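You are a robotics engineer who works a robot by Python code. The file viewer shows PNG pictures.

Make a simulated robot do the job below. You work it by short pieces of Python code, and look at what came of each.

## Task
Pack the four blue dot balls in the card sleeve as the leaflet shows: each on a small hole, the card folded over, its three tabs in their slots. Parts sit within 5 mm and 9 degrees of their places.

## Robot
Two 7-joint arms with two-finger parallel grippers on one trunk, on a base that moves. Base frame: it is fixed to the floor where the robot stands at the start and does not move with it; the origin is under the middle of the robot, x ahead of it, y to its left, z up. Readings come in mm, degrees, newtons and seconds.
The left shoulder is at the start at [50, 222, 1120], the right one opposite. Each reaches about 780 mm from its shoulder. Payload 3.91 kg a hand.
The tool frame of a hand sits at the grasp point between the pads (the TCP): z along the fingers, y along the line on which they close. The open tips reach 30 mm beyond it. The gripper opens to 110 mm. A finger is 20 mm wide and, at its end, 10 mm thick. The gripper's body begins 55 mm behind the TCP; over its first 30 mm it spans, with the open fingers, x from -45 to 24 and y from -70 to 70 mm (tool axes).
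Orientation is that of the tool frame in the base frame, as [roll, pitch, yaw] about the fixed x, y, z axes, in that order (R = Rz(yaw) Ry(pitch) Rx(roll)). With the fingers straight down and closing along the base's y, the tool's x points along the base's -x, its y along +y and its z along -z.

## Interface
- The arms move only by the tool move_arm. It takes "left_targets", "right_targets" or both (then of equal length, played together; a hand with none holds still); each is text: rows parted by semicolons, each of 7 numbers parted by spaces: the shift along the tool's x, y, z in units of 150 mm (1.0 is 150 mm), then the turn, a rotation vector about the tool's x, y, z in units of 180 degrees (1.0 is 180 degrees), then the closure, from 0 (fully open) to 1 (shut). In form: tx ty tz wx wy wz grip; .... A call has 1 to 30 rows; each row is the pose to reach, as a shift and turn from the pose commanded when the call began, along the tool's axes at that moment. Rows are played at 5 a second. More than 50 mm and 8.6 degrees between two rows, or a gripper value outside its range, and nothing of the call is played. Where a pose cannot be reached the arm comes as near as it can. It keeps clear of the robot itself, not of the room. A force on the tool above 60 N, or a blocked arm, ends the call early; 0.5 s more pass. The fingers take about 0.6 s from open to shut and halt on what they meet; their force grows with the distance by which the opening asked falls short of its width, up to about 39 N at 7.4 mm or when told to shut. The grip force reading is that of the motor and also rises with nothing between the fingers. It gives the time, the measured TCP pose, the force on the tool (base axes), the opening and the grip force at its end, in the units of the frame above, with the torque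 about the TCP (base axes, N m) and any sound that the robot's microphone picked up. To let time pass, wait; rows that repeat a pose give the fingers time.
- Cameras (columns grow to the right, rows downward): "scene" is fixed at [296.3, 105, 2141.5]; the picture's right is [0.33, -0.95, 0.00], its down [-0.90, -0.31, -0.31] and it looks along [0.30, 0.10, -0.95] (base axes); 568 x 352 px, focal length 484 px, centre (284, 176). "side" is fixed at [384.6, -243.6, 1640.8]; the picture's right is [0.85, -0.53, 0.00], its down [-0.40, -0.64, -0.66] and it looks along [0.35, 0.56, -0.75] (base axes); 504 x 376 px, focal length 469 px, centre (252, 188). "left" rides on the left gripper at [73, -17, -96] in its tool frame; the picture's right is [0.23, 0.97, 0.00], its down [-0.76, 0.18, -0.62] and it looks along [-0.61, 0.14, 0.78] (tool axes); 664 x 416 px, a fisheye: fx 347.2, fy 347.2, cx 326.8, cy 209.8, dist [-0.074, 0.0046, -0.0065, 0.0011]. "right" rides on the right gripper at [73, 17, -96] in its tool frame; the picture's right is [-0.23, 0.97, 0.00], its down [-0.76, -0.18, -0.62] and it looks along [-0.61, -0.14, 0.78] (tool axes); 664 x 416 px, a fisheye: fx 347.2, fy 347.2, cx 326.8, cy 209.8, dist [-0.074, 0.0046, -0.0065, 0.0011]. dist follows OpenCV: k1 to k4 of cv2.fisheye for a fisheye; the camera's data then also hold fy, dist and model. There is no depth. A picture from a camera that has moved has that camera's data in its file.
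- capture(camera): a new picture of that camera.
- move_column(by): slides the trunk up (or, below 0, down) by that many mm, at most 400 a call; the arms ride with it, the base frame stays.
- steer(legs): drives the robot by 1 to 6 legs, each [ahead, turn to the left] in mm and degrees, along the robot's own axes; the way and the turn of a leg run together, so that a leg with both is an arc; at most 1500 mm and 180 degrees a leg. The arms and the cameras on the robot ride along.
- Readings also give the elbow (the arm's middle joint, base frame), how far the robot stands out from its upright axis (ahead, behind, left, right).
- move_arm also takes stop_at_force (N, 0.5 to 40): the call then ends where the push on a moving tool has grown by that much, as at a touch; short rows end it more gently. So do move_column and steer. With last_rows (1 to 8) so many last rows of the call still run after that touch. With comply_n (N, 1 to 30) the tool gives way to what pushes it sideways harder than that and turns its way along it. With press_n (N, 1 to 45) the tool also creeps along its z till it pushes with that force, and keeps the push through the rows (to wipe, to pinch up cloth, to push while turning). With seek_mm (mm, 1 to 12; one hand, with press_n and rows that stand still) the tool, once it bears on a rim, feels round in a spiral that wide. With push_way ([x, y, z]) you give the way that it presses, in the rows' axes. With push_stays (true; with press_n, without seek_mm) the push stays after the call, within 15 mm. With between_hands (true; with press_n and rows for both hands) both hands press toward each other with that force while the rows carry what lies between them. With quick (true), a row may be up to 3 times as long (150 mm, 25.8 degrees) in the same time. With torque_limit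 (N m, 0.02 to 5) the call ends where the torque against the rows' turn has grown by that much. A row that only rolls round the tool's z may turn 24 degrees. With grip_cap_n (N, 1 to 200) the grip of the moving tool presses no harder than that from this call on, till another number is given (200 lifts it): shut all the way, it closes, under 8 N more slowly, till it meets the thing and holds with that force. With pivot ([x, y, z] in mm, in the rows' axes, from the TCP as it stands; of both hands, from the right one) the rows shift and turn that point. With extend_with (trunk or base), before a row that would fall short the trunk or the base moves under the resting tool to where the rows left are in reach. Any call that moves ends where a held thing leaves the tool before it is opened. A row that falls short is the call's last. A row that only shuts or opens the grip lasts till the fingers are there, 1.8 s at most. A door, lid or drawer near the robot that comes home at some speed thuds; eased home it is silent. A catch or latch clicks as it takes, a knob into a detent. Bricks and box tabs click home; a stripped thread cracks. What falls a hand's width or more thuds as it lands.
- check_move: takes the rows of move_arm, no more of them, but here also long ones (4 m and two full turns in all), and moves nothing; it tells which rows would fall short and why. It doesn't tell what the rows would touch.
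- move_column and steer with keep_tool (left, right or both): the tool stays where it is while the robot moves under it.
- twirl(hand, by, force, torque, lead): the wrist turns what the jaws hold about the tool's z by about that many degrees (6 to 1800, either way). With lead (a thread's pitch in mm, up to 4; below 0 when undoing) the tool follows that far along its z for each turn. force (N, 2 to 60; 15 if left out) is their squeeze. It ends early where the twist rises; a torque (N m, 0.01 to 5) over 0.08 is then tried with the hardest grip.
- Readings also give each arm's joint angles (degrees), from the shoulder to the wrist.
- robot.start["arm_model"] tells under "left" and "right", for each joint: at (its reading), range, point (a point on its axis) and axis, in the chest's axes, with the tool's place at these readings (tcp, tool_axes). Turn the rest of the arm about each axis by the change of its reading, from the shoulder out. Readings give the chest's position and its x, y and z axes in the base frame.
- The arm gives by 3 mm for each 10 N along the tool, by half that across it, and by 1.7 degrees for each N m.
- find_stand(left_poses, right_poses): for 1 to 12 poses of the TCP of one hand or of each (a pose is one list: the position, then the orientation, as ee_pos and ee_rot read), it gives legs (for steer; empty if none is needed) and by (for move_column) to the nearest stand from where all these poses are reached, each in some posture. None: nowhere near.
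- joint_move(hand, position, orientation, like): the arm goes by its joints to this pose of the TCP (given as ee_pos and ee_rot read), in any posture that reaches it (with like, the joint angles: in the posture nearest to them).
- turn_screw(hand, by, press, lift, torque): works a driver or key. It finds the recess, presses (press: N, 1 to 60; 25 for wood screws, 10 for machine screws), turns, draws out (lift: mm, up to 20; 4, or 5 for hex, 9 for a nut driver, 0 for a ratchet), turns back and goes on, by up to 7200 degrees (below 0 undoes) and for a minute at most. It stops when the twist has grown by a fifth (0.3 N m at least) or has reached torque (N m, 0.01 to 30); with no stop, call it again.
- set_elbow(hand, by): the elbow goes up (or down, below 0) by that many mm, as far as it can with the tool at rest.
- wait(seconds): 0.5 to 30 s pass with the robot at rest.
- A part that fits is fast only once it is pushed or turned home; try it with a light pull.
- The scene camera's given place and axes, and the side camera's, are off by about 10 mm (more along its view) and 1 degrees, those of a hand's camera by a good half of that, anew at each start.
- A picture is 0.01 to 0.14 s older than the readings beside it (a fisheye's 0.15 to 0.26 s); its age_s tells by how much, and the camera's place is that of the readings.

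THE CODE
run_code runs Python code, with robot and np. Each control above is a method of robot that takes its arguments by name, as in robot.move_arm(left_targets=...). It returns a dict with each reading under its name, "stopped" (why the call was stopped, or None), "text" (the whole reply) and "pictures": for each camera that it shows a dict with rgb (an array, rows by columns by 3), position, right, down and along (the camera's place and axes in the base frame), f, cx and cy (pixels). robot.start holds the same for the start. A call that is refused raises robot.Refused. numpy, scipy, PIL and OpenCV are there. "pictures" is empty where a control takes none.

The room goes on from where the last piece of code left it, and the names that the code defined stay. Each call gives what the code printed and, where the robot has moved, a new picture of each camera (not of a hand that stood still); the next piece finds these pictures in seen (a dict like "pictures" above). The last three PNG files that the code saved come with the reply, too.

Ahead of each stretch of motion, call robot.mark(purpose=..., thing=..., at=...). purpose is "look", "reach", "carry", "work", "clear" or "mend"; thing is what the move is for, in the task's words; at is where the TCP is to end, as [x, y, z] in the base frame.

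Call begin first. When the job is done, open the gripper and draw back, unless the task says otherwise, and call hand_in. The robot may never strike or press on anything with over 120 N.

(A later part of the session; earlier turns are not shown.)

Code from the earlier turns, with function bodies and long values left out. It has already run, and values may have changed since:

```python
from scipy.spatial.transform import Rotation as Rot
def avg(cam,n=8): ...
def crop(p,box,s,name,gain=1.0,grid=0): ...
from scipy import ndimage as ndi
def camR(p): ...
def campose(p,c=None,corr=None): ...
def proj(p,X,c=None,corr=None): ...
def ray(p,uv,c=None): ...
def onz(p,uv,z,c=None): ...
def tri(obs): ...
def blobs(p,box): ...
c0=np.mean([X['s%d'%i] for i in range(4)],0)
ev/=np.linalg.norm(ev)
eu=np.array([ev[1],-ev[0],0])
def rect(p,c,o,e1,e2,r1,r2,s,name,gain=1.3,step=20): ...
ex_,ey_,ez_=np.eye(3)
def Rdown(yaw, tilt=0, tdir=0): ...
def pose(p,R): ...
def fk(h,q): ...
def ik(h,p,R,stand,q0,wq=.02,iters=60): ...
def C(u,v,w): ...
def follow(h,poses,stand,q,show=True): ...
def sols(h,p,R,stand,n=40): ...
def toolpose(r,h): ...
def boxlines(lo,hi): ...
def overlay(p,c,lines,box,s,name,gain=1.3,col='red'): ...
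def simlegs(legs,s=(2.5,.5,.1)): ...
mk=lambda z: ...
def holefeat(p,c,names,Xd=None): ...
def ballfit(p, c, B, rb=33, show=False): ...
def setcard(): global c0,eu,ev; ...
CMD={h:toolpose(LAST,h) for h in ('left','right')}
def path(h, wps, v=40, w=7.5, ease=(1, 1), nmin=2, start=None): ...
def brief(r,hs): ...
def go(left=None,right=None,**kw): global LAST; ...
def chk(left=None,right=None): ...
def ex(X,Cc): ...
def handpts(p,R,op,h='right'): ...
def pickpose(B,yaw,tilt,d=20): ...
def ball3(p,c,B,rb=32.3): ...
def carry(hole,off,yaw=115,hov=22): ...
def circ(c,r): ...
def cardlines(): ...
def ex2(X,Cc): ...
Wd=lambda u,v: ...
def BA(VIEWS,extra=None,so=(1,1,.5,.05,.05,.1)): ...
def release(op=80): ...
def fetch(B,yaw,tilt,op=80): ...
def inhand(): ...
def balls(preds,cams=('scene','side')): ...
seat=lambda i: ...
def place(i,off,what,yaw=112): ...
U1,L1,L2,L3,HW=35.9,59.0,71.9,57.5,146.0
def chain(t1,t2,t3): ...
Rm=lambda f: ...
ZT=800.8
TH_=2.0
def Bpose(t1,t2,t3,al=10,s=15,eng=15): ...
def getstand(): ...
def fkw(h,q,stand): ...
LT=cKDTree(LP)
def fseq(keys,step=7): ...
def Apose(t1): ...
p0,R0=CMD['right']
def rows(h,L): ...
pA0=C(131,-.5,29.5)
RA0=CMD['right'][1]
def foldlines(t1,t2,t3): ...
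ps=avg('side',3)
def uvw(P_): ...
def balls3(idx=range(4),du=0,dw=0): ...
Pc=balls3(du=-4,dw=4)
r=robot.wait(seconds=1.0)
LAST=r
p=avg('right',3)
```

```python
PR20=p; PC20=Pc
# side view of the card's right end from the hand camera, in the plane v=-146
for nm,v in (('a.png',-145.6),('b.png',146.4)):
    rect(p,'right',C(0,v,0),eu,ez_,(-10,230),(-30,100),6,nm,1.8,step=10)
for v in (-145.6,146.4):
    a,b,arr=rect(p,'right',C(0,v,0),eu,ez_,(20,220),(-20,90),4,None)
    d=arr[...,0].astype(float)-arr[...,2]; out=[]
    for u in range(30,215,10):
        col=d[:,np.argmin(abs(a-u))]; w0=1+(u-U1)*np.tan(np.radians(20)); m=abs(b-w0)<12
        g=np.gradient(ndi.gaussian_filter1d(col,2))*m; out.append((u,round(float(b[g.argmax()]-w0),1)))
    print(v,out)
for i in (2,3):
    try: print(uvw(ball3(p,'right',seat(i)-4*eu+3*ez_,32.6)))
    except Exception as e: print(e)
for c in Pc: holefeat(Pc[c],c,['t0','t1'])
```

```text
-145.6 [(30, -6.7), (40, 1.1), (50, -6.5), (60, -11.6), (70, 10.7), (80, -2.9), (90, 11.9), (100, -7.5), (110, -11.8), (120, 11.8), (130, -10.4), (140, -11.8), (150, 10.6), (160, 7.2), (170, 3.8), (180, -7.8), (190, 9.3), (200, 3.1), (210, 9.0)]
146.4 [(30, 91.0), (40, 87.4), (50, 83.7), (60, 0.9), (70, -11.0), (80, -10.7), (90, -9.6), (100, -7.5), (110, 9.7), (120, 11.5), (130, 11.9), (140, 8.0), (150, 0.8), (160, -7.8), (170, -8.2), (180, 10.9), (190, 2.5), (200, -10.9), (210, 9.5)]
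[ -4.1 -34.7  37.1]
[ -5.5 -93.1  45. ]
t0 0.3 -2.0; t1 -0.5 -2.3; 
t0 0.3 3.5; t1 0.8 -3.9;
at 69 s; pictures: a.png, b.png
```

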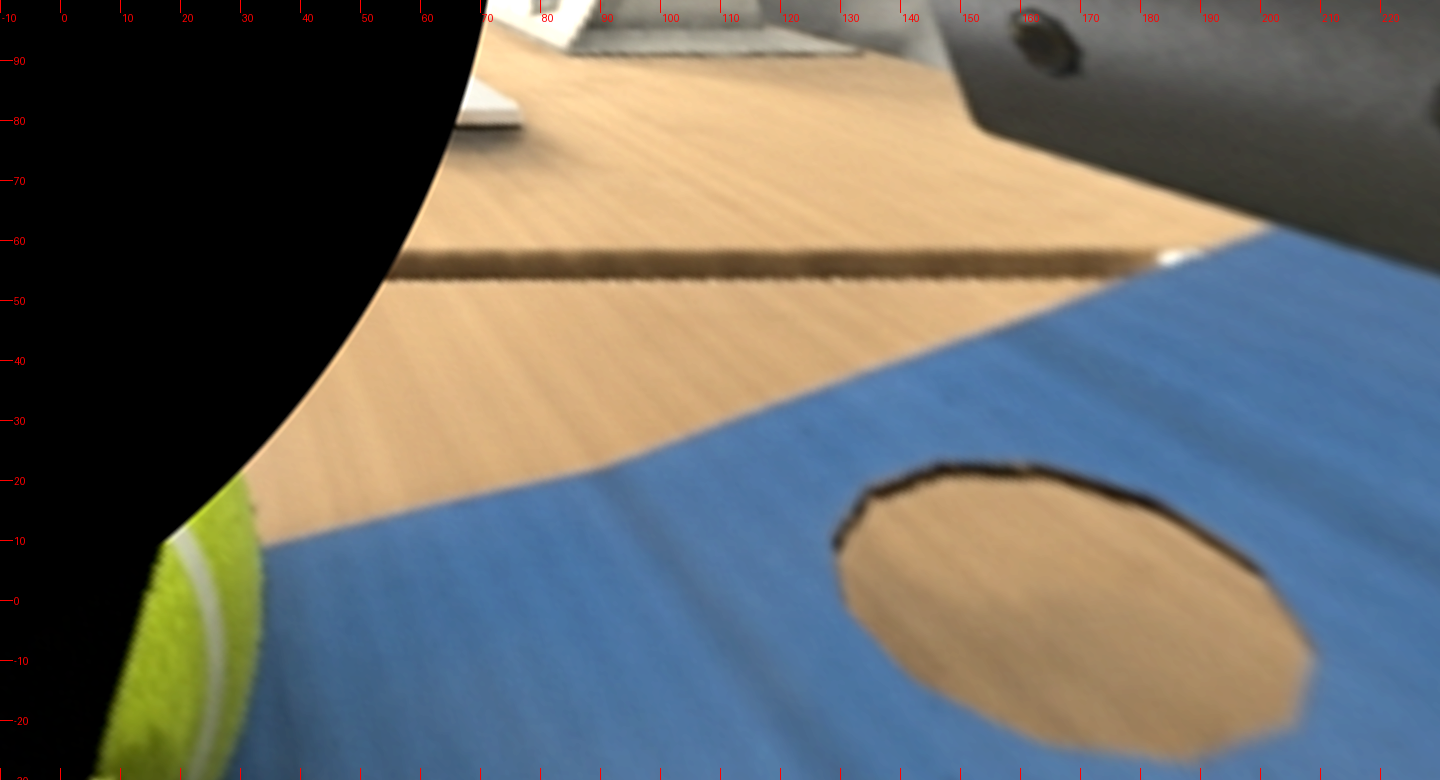

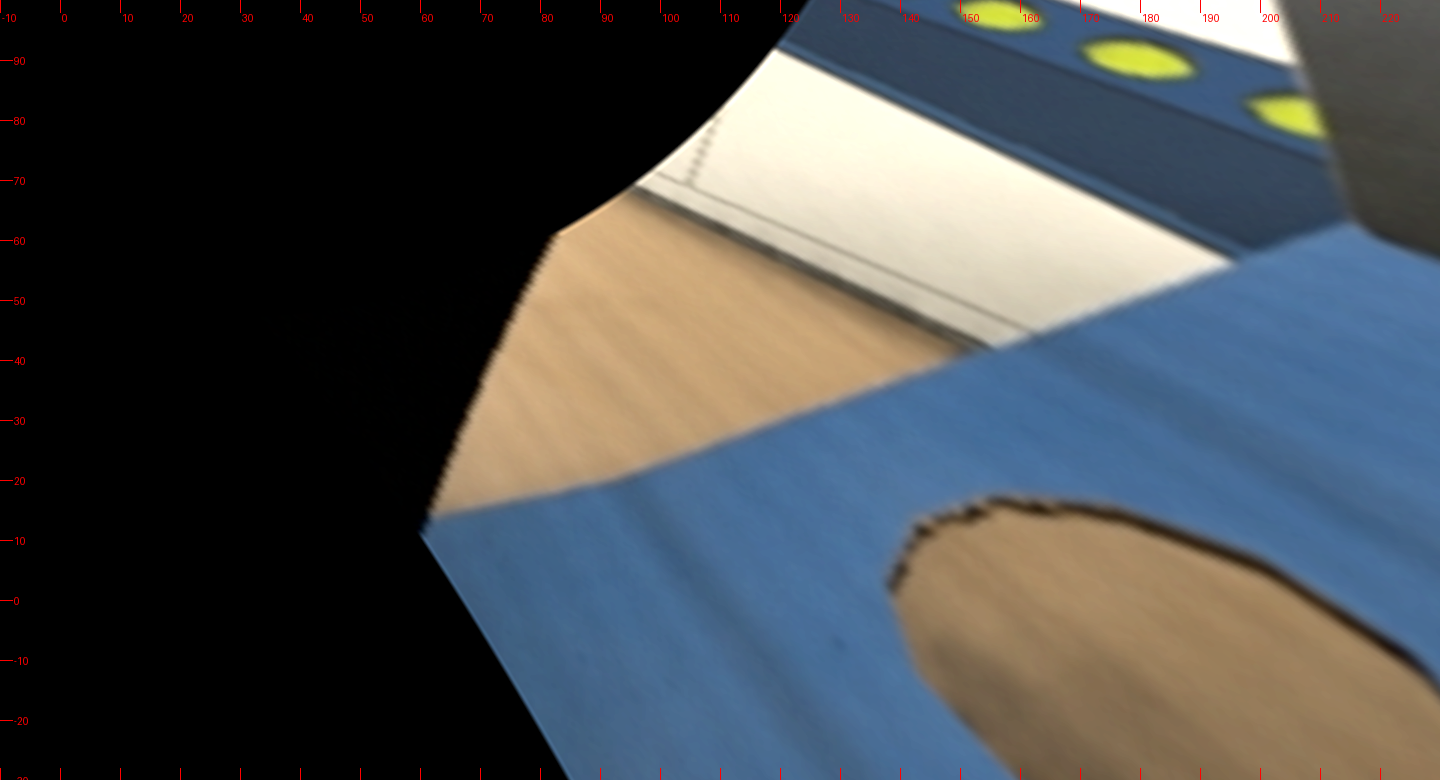

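```python
dd=lambda a:np.array([np.cos(np.radians(a)),np.sin(np.radians(a))])
def chainb(b,t1,t2,t3,lip=-52.5):
    h0=np.array([lip,1.]); h1=h0+87.7*dd(b); h2=h1+L1*dd(b+t1); h3=h2+L2*dd(b+t1+t2); return h0,h1,h2,h3,b+t1+t2+t3
def Apose2(b,t1,t2):
    h2=chainb(b,t1,t2,0)[2]; Q=Rot.from_rotvec(-ev*np.radians(b+t1+t2)); return C(h2[0],0,h2[1])+Q.apply(pA0-C(U1+L1,0,1)),Q*RA0
def Bp(h3,phi,al=10,s=17,eng=15,psi=0):
    d=dd(phi); r=d[0]*eu+d[1]*ez_; a=np.radians(al)
    z=-ev*np.cos(a)+r*np.sin(a); x=-r*np.cos(a)-ev*np.sin(a); g=h3+s*d
    R=Rot.from_rotvec(r*np.radians(psi))*Rot.from_matrix(np.c_[x,np.cross(z,x),z])
    return C(g[0],HW,g[1])+R.apply([0,0,eng-30]),R
def clear(pb,Rb,op,h='left'):
    H=handpts(pb,Rb,op,h); return {k:round(v[:,2].min()-ZT) for k,v in H.items()},'leaflet',round(LT.query(np.concatenate(list(H.values())))[0].min())
for cfg in [(8,12,12.5),(8,13,14),(9,13,14)]:
    ch=chainb(*cfg,0); pb,Rb=Bp(ch[3],ch[4]); print(cfg,pb,clear(pb,Rb,26)); print('   pre',clear(pb+ev*35,Rb,26))
    stand=getstand(); print(ik('left',pb,Rb,stand,LAST['left_joint angles']))
```

```text
(8, 12, 12.5) [752.7 416.2 880.6] ({'f+': 46, 'body': 9, 'motor': 65, 'cam': 15, 'wrist': 1, 'f-': 80}, 'leaflet', 5)
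   pre ({'f+': 46, 'body': 9, 'motor': 65, 'cam': 15, 'wrist': 1, 'f-': 80}, 'leaflet', 3)
(array([ 74.2,  35.1, -97.2,  74.1,  15.7,  50.8, 118. ]), np.float64(2.593857036593725e-05), array([507.2, 757.4, 959.5]), np.float64(49.788082869996614))
(8, 13, 14) [750.2 416.3 884.6] ({'f+': 50, 'body': 13, 'motor': 70, 'cam': 15, 'wrist': 3, 'f-': 83}, 'leaflet', 5)
   pre ({'f+': 50, 'body': 13, 'motor': 70, 'cam': 15, 'wrist': 3, 'f-': 83}, 'leaflet', 7)
(array([ 74.2,  35.6, -96.6,  75. ,  15.4,  50.7, 115.9]), np.float64(1.7706580373439834e-05), array([505.8, 759.4, 959.8]), np.float64(50.42169981144308))
(9, 13, 14) [748.8 416.3 888.3] ({'f+': 53, 'body': 17, 'motor': 74, 'cam': 17, 'wrist': 6, 'f-': 87}, 'leaflet', 8)
   pre ({'f+': 53, 'body': 17, 'motor': 74, 'cam': 17, 'wrist': 6, 'f-': 87}, 'leaflet', 10)
(array([ 74.3,  36. , -96.3,  75.7,  15.2,  50.4, 115.2]), np.float64(1.2690002572999492e-05), array([504.9, 761.1, 960.9]), np.float64(50.70432841405709))
at 69 s; pictures: none, as the robot has not moved
```

```python
def Apose2(b,t1,t2,lip):
    h2=chainb(b,t1,t2,0,lip)[2]; Q=Rot.from_rotvec(-ev*np.radians(b+t1+t2)); return C(h2[0],0,h2[1])+Q.apply(pA0-C(U1+L1,0,1)),Q*RA0
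cf1=(6.5,11.5,11,-64.); cf2=(9,13,14,-74.)
ch=chainb(*cf2[:3],0,cf2[3]); pb,Rb=Bp(ch[3],ch[4]); print(clear(pb,Rb,26))
pre=pb+ev*40+[-8,0,18]; print(clear(pre,Rb,30))
LL=path('left',[(pre+[-12,12,30],Rb,40),(pre,Rb,30)],v=16)
LR=path('right',[Apose2(*cf1)+(0,)],nmin=len(LL))
r=go(left=LL,right=LR,grip_cap_n=18)
r=robot.wait(seconds=.6); LAST=r; brief(r,['right'])
p=avg('right',3); pl=avg('left',3)
rect(p,'right',C(0,-145.6,0),eu,ez_,(-80,200),(-30,130),5,'a.png',1.8,step=10)
rect(pl,'left',C(0,146.4,0),eu,ez_,(-80,200),(-30,130),5,'b.png',1.8,step=10)
crop(p,(200,70,470,260),5,'c.png',1.7)
Pc=balls3(du=-17,dw=6)
```

```text
({'f+': 53, 'body': 17, 'motor': 74, 'cam': 17, 'wrist': 6, 'f-': 87}, 'leaflet', 27)
({'f+': 70, 'body': 35, 'motor': 92, 'cam': 35, 'wrist': 24, 'f-': 106}, 'leaflet', 40)
left t 71.7 pos [720.6 456.7 906.7] err [-0.2 -0.4  0.4] [-0.1 -0.1 -0.2] F [0.0, 0.0, -0.6] T [0.01, 0.01, 0.01] open 58.2 0.3 q [ 75.  46. -95.  85.  13.  51. 117.] el [474. 800. 969.]
right t 71.7 pos [680.8 258.3 871.6] err [-0.2  0.8 -0.8] [0.1 0.2 0. ] F [1.5, -0.4, -0.1] T [0.18, 0.1, 0.02] open 29.3 19.0 q [  92.   42.  -91.  122. -117.   88.  -93.] el [ 537.  -24. 1040.]
   >> left joints allow a turn about the tool's z of: [340.0, -80.0]
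   >> right joints allow a turn about the tool's z of: [280.0, -80.0]
right t 72.5 pos [680.8 258.3 871.4] err [-0.2  0.8 -1. ] [ 0.   0.3 -0. ] F [1.2, -1.1, -0.4] T [0.17, 0.12, 0.01] open 29.3 18.7 q [  92.   41.  -91.  122. -117.   88.  -94.] el [ 537.  -24. 1040.]
   >> left_mean force: [0.08, 0.09, -0.34]
   >> right_mean force: [0.31, -0.4, -0.33]
0 [-19.2 102.   44.1] [np.float64(0.5), np.float64(0.5)]
1 [-18.9  34.8  38.7] [np.float64(0.7), np.float64(0.7)]
2 [-17.5 -33.7  39.3] [np.float64(0.5), np.float64(0.5)]
3 [ -20.9 -103.3   47.9] [np.float64(0.2), np.float64(0.2)]
at 73 s; pictures: scene, right, left, side, a.png, b.png, c.png
```

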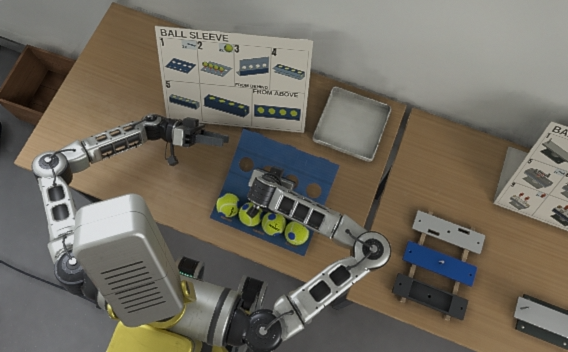

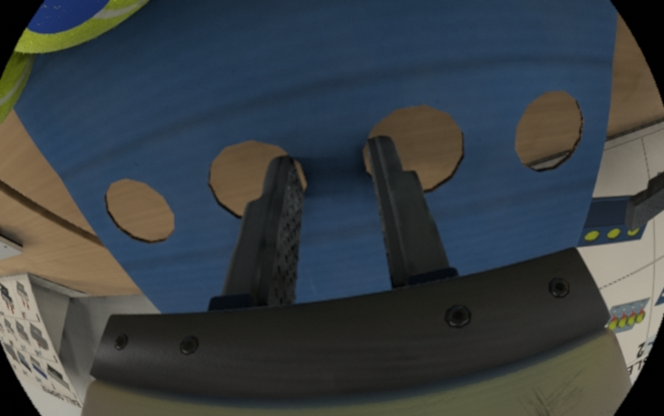

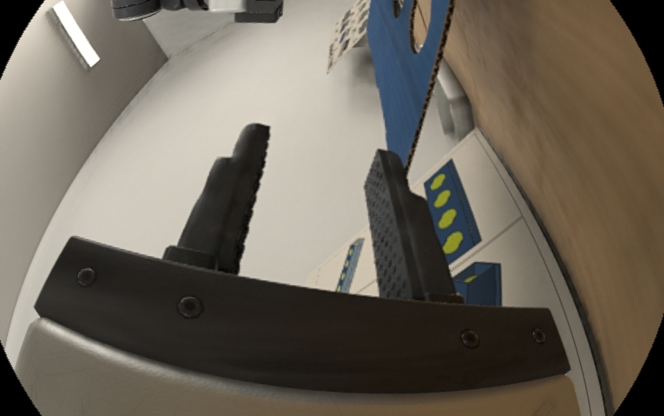

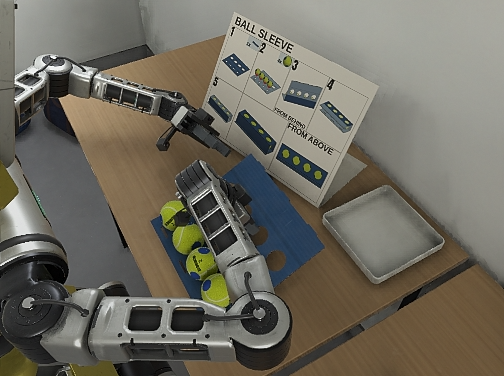

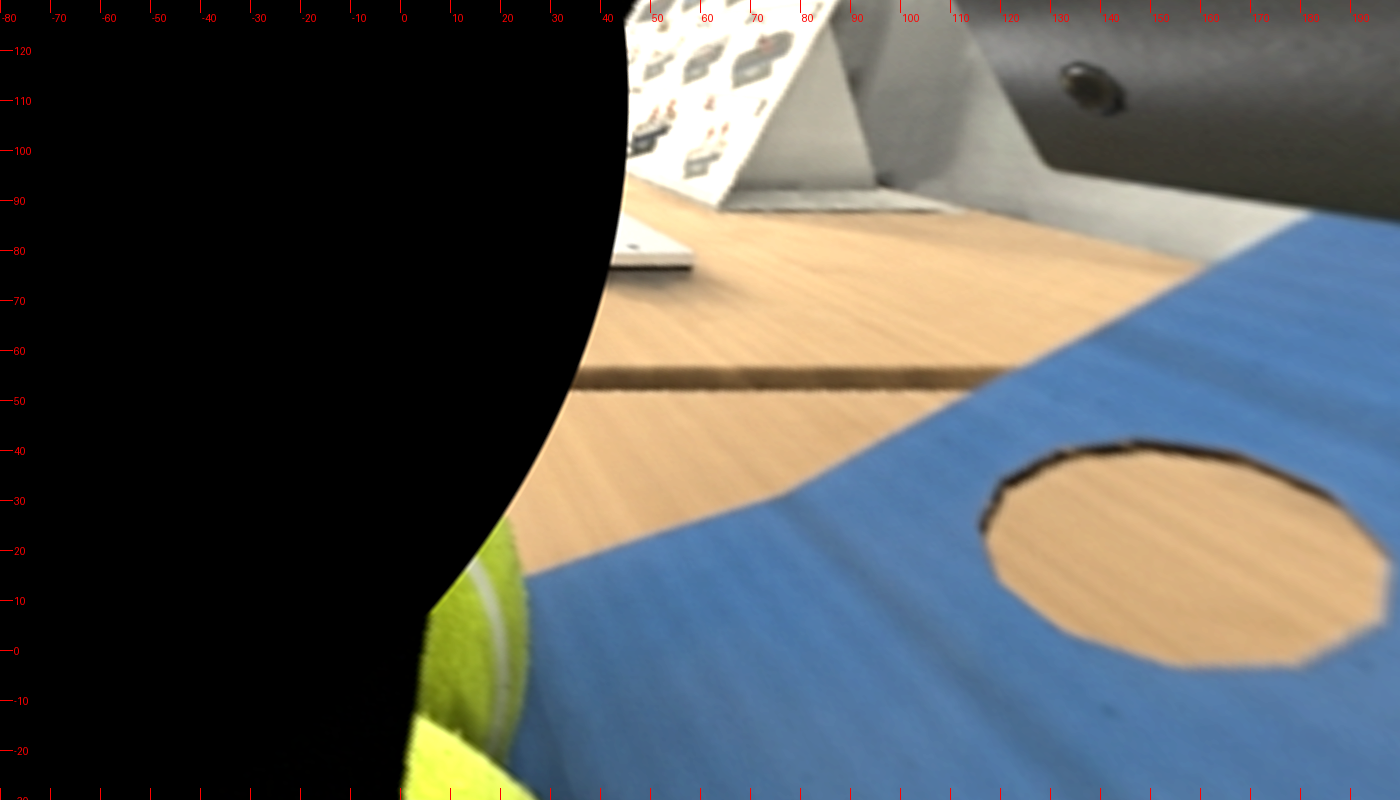

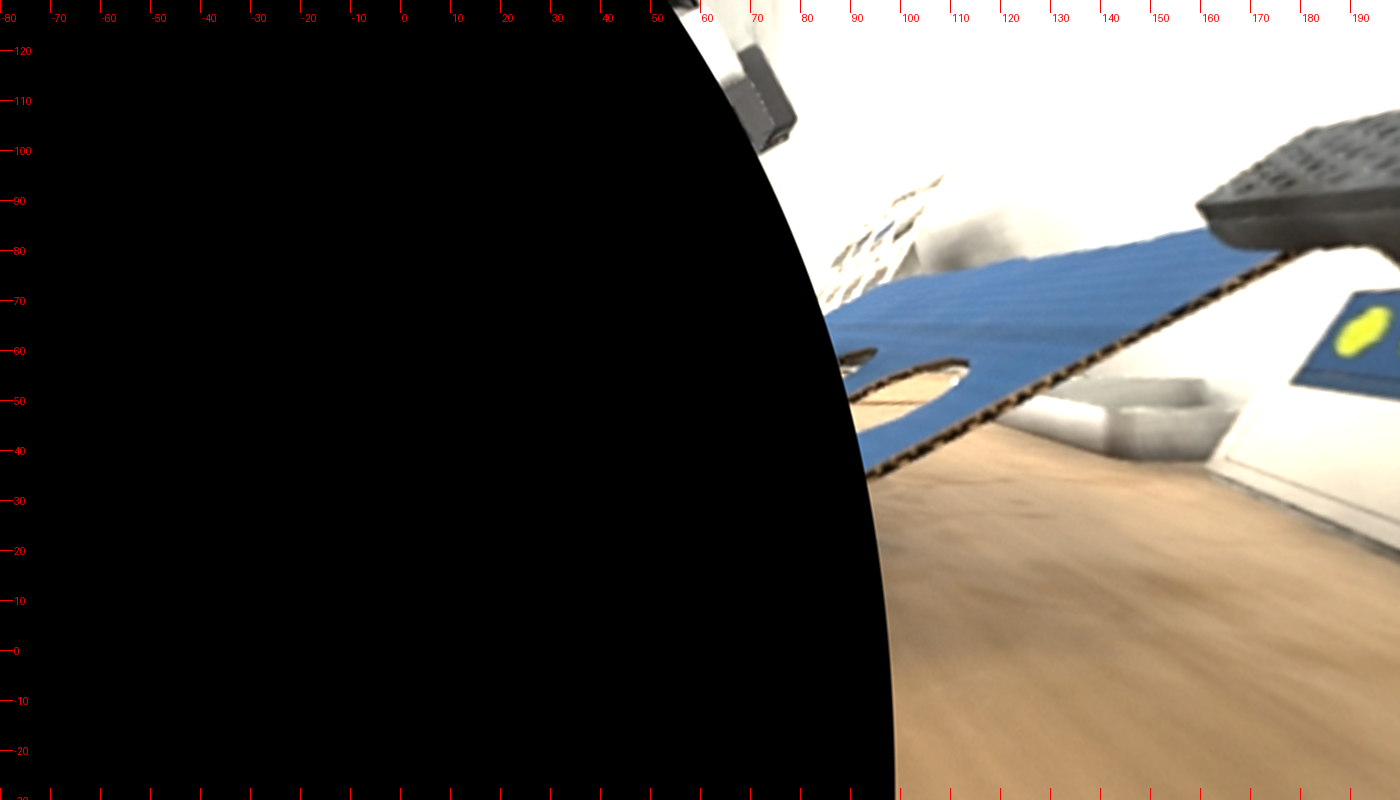

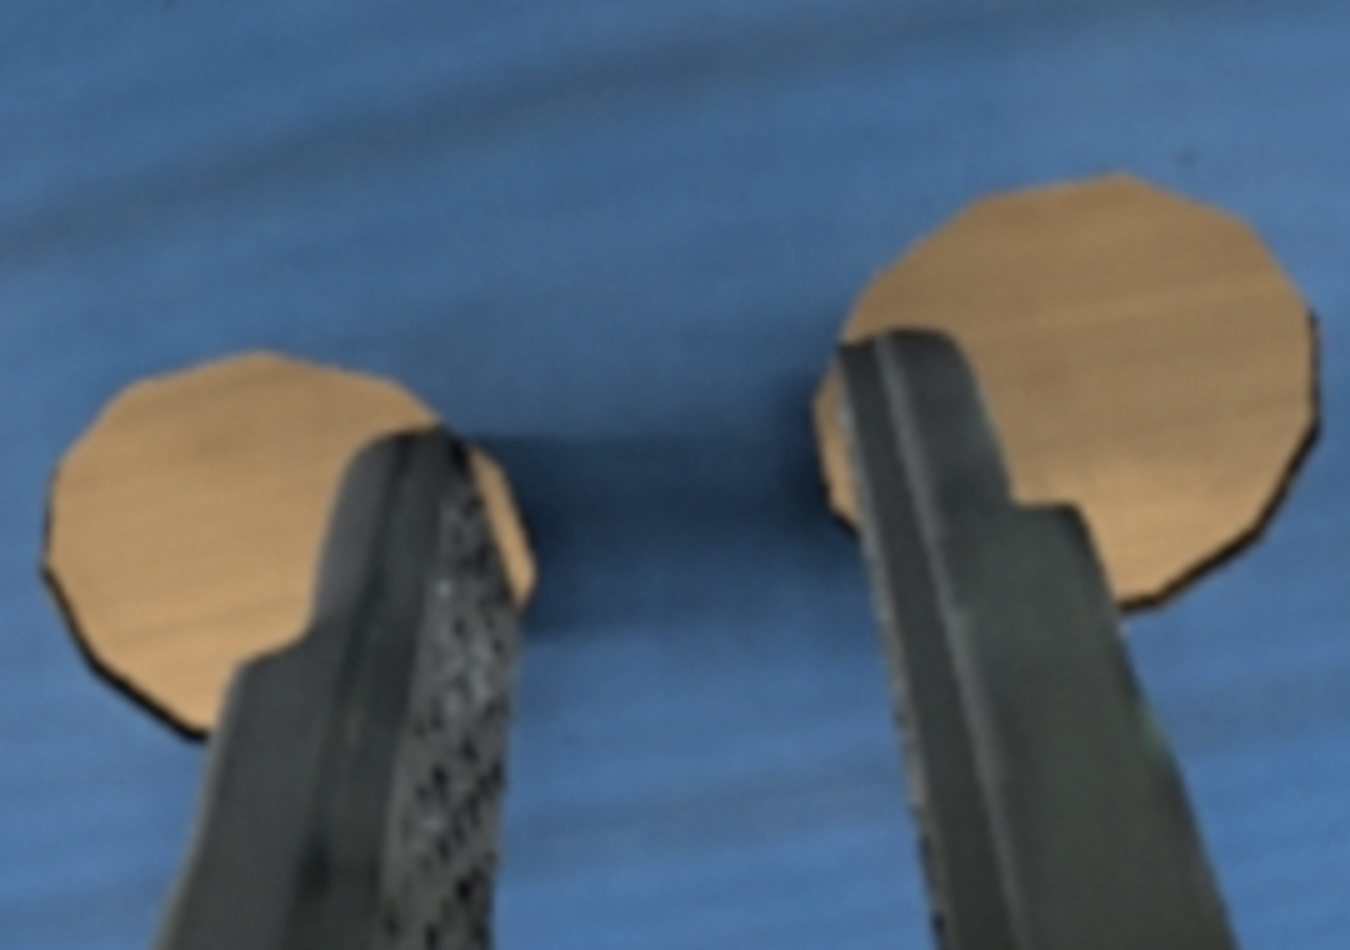

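```python
pa,Ra=Apose2(*cf2); Ra=Rot.from_rotvec(eu*np.radians(.3))*Ra
ch=chainb(*cf2[:3],0,cf2[3]); pb,Rb=Bp(ch[3]+[0,-2],ch[4]-.7)
LR=path('right',[(pa,Ra,0)],nmin=6)
LL=path('left',[(pb+ev*26,Rb,28)],nmin=6,ease=(1,0))+[(pb+ev*s,Rb,28) for s in (20,13,7,2.5,0,0)]
r=go(left=LL,right=LR)
p=avg('right',3); pl=avg('left',3)
rect(p,'right',C(0,-145.6,0),eu,ez_,(-20,200),(-10,130),6,'a.png',1.8,step=10)
rect(pl,'left',C(0,146.4,0),eu,ez_,(60,200),(20,130),9,'b.png',1.5,step=10)
def foldlinesb(*cf):
    h0,h1,h2,h3,ph=chainb(*cf); P_=[h0,h1,h2,h3,h3+L3*dd(ph)]
    return [[C(q[0],v,q[1]) for a,b in zip(P_,P_[1:]) for q in np.linspace(a,b,8)] for v in (-HW,HW)]+[(C(q[0],-HW,q[1]),C(q[0],HW,q[1])) for q in P_]
overlay(pl,'left',foldlinesb(*cf2[:3],0,cf2[3]),(150,0,550,300),3,'c.png',1.5); print(ch)
```

```text
left t 75.4 pos [727.6 417.8 887.2] err [0.2 0.6 1. ] [ 0.2 -0.2 -0.1] F [-0.3, 0.4, 0.4] T [-0.02, 0.0, 0.01] open 27.4 0.1 q [ 73.  39. -94.  82.  13.  47. 116.] el [493. 777. 957.]
right t 75.4 pos [662.4 257.8 881.4] err [-1.4 -0.4 -0.5] [-0.2  0.2  0. ] F [-0.2, -0.3, -0.2] T [-0.08, 0.13, -0.07] open 29.3 19.1 q [  93.   42.  -92.  130. -124.   90.  -87.] el [ 532.  -27. 1042.]
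   >> left joints allow a turn about the tool's z of: [330.0, -80.0]
   >> right joints allow a turn about the tool's z of: [280.0, -110.0]
(array([-74.,   1.]), array([12.6, 14.7]), array([67.3, 36.8]), array([125.5,  79.1]), 36)
at 75 s; pictures: scene, right, left, side, a.png, b.png, c.png
```

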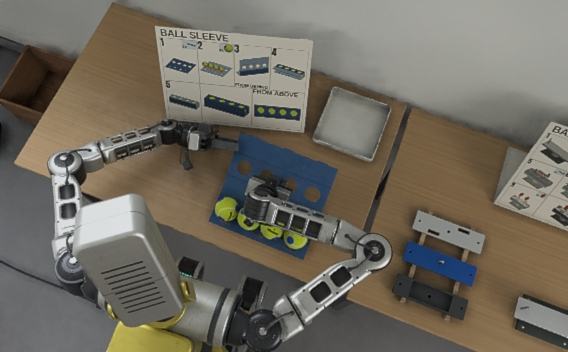

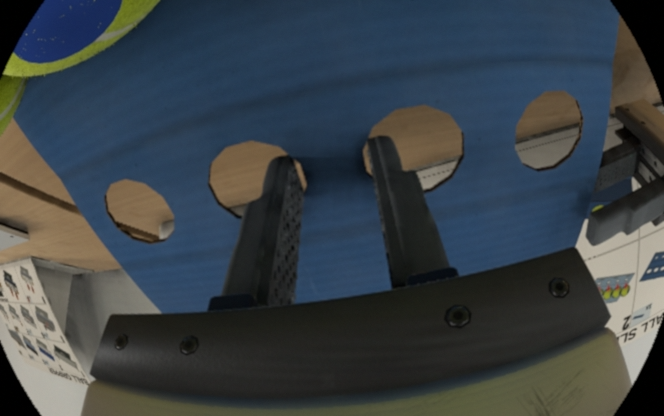

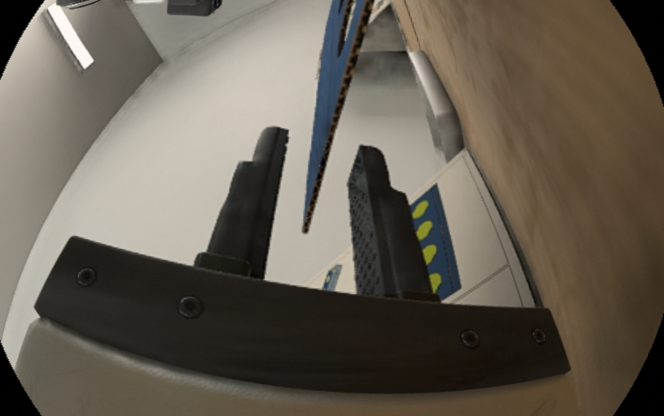

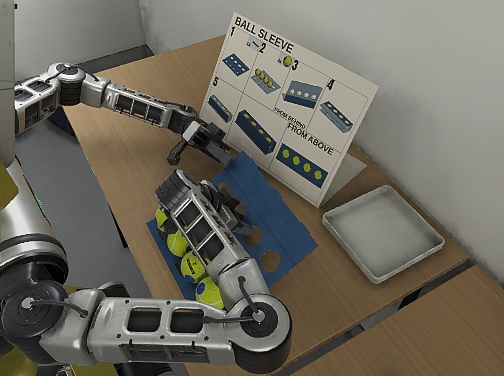

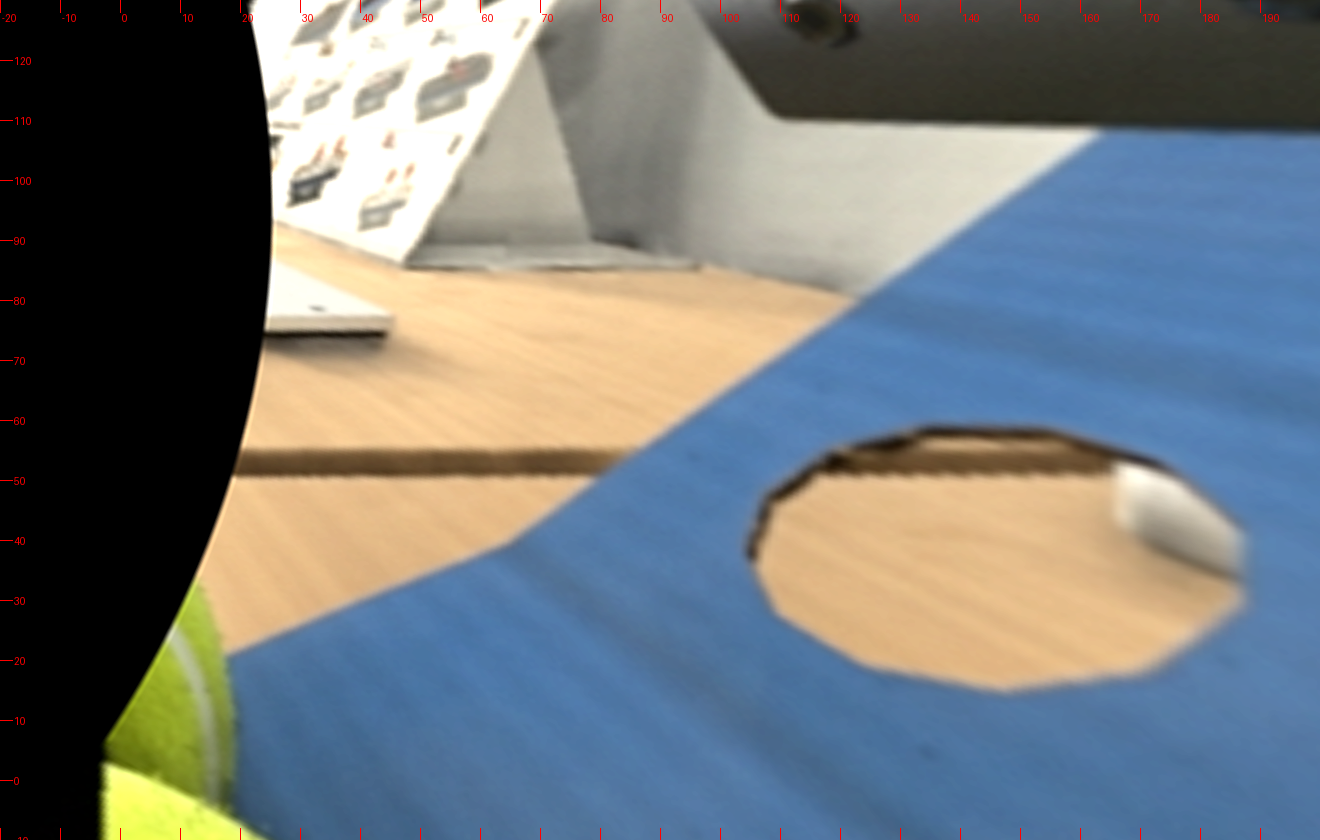

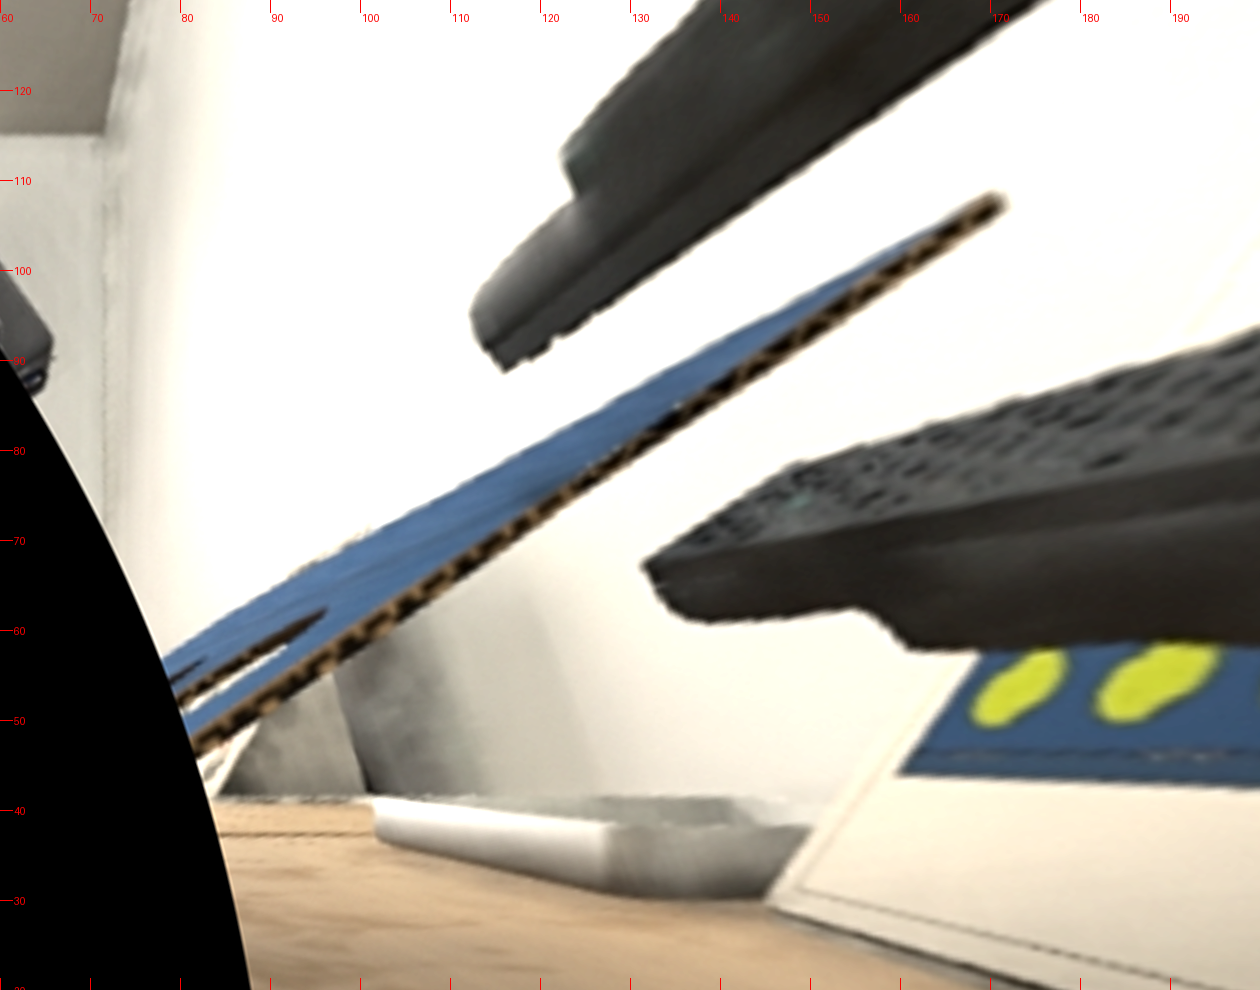

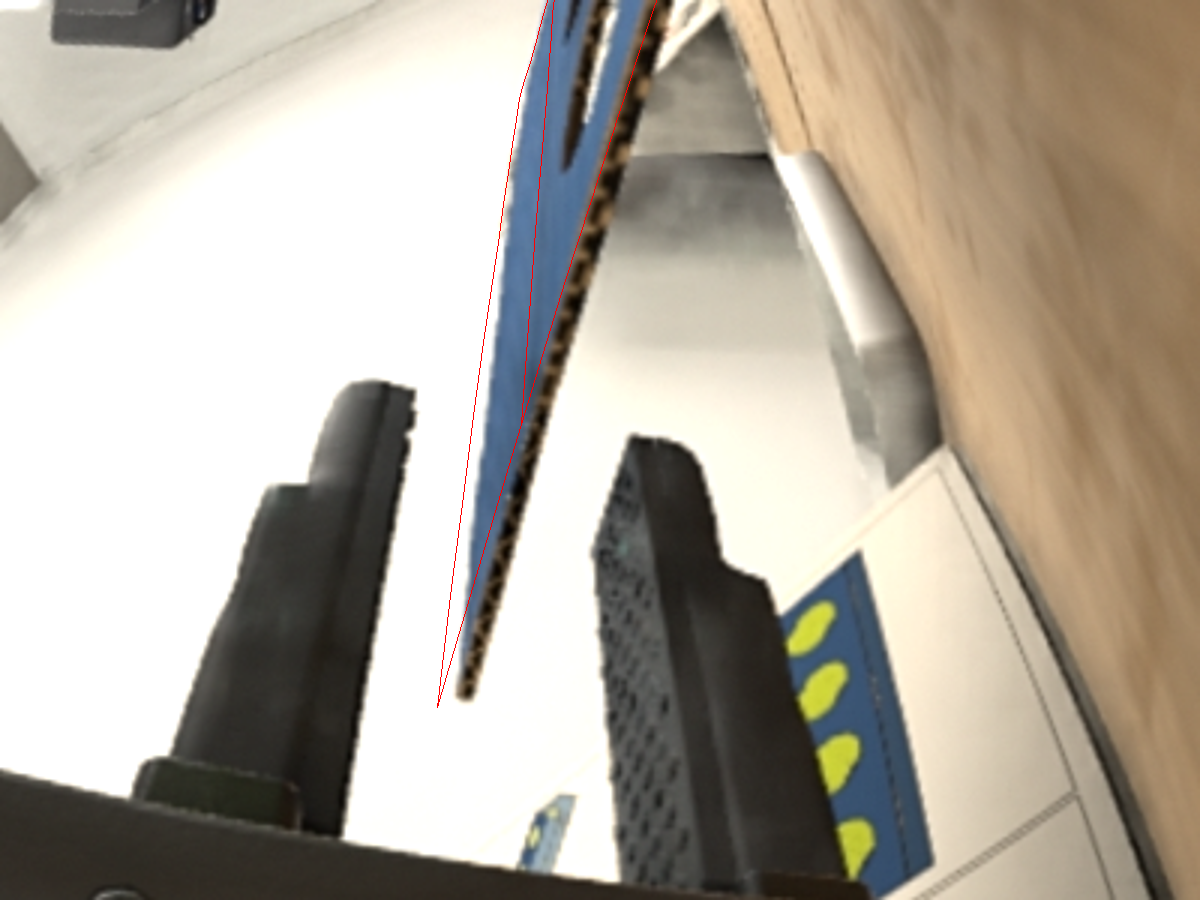

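```python
def fingerlines(h,op=None):
    pp,RR=toolpose(LAST,h); o=(op or LAST[h+'_opening'])/2
    return [pp+RR.apply(np.array(l)) for l in boxlines((-10,o,-55),(10,o+10,30))+boxlines((-10,-o-10,-55),(10,-o,30))]
overlay(p,'right',fingerlines('left')+foldlinesb(*cf2[:3],0,cf2[3]),(500,80,664,280),6,'a.png',2.2)
r=go(left=[(pb,Rb,14),(pb,Rb,0),(pb,Rb,0),(pb,Rb,0)],grip_cap_n=200); brief(r,['right'])
p=avg('right',3); pl=avg('left',3); PL0=pl; POSE_L0=toolpose(r,'left')
overlay(p,'right',fingerlines('left'),(500,80,664,280),6,'b.png',2.2)
rect(pl,'left',C(0,146.4,0),eu,ez_,(60,200),(20,130),9,'c.png',1.5,step=10)
```

```text
left t 76.8 pos [727.9 417.9 886.8] err [0.5 0.7 0.6] [ 0.  -0.  -0.2] F [0.0, -0.3, 1.3] T [-0.01, 0.03, 0.02] open 1.7 38.6 q [ 72.  39. -94.  82.  13.  47. 116.] el [493. 777. 957.]
   >> left_mean force: [0.11, -0.12, 0.13]
   >> right_mean force: [-0.15, -0.08, 0.01]
   >> left joints allow a turn about the tool's z of: [330.0, -80.0]
right t 76.8 pos [662.2 257.8 881.4] err [-1.6 -0.4 -0.5] [-0.2  0.2  0. ] F [-1.1, 0.5, -0.5] T [-0.06, 0.11, 0.01] open 29.3 19.4 q [  93.   42.  -92.  130. -124.   90.  -87.] el [ 532.  -27. 1042.]
   >> left_mean force: [0.11, -0.12, 0.13]
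   >> right_mean force: [-0.15, -0.08, 0.01]
   >> left joints allow a turn about the tool's z of: [330.0, -80.0]
at 77 s; pictures: scene, left, side, a.png, b.png, c.png
```

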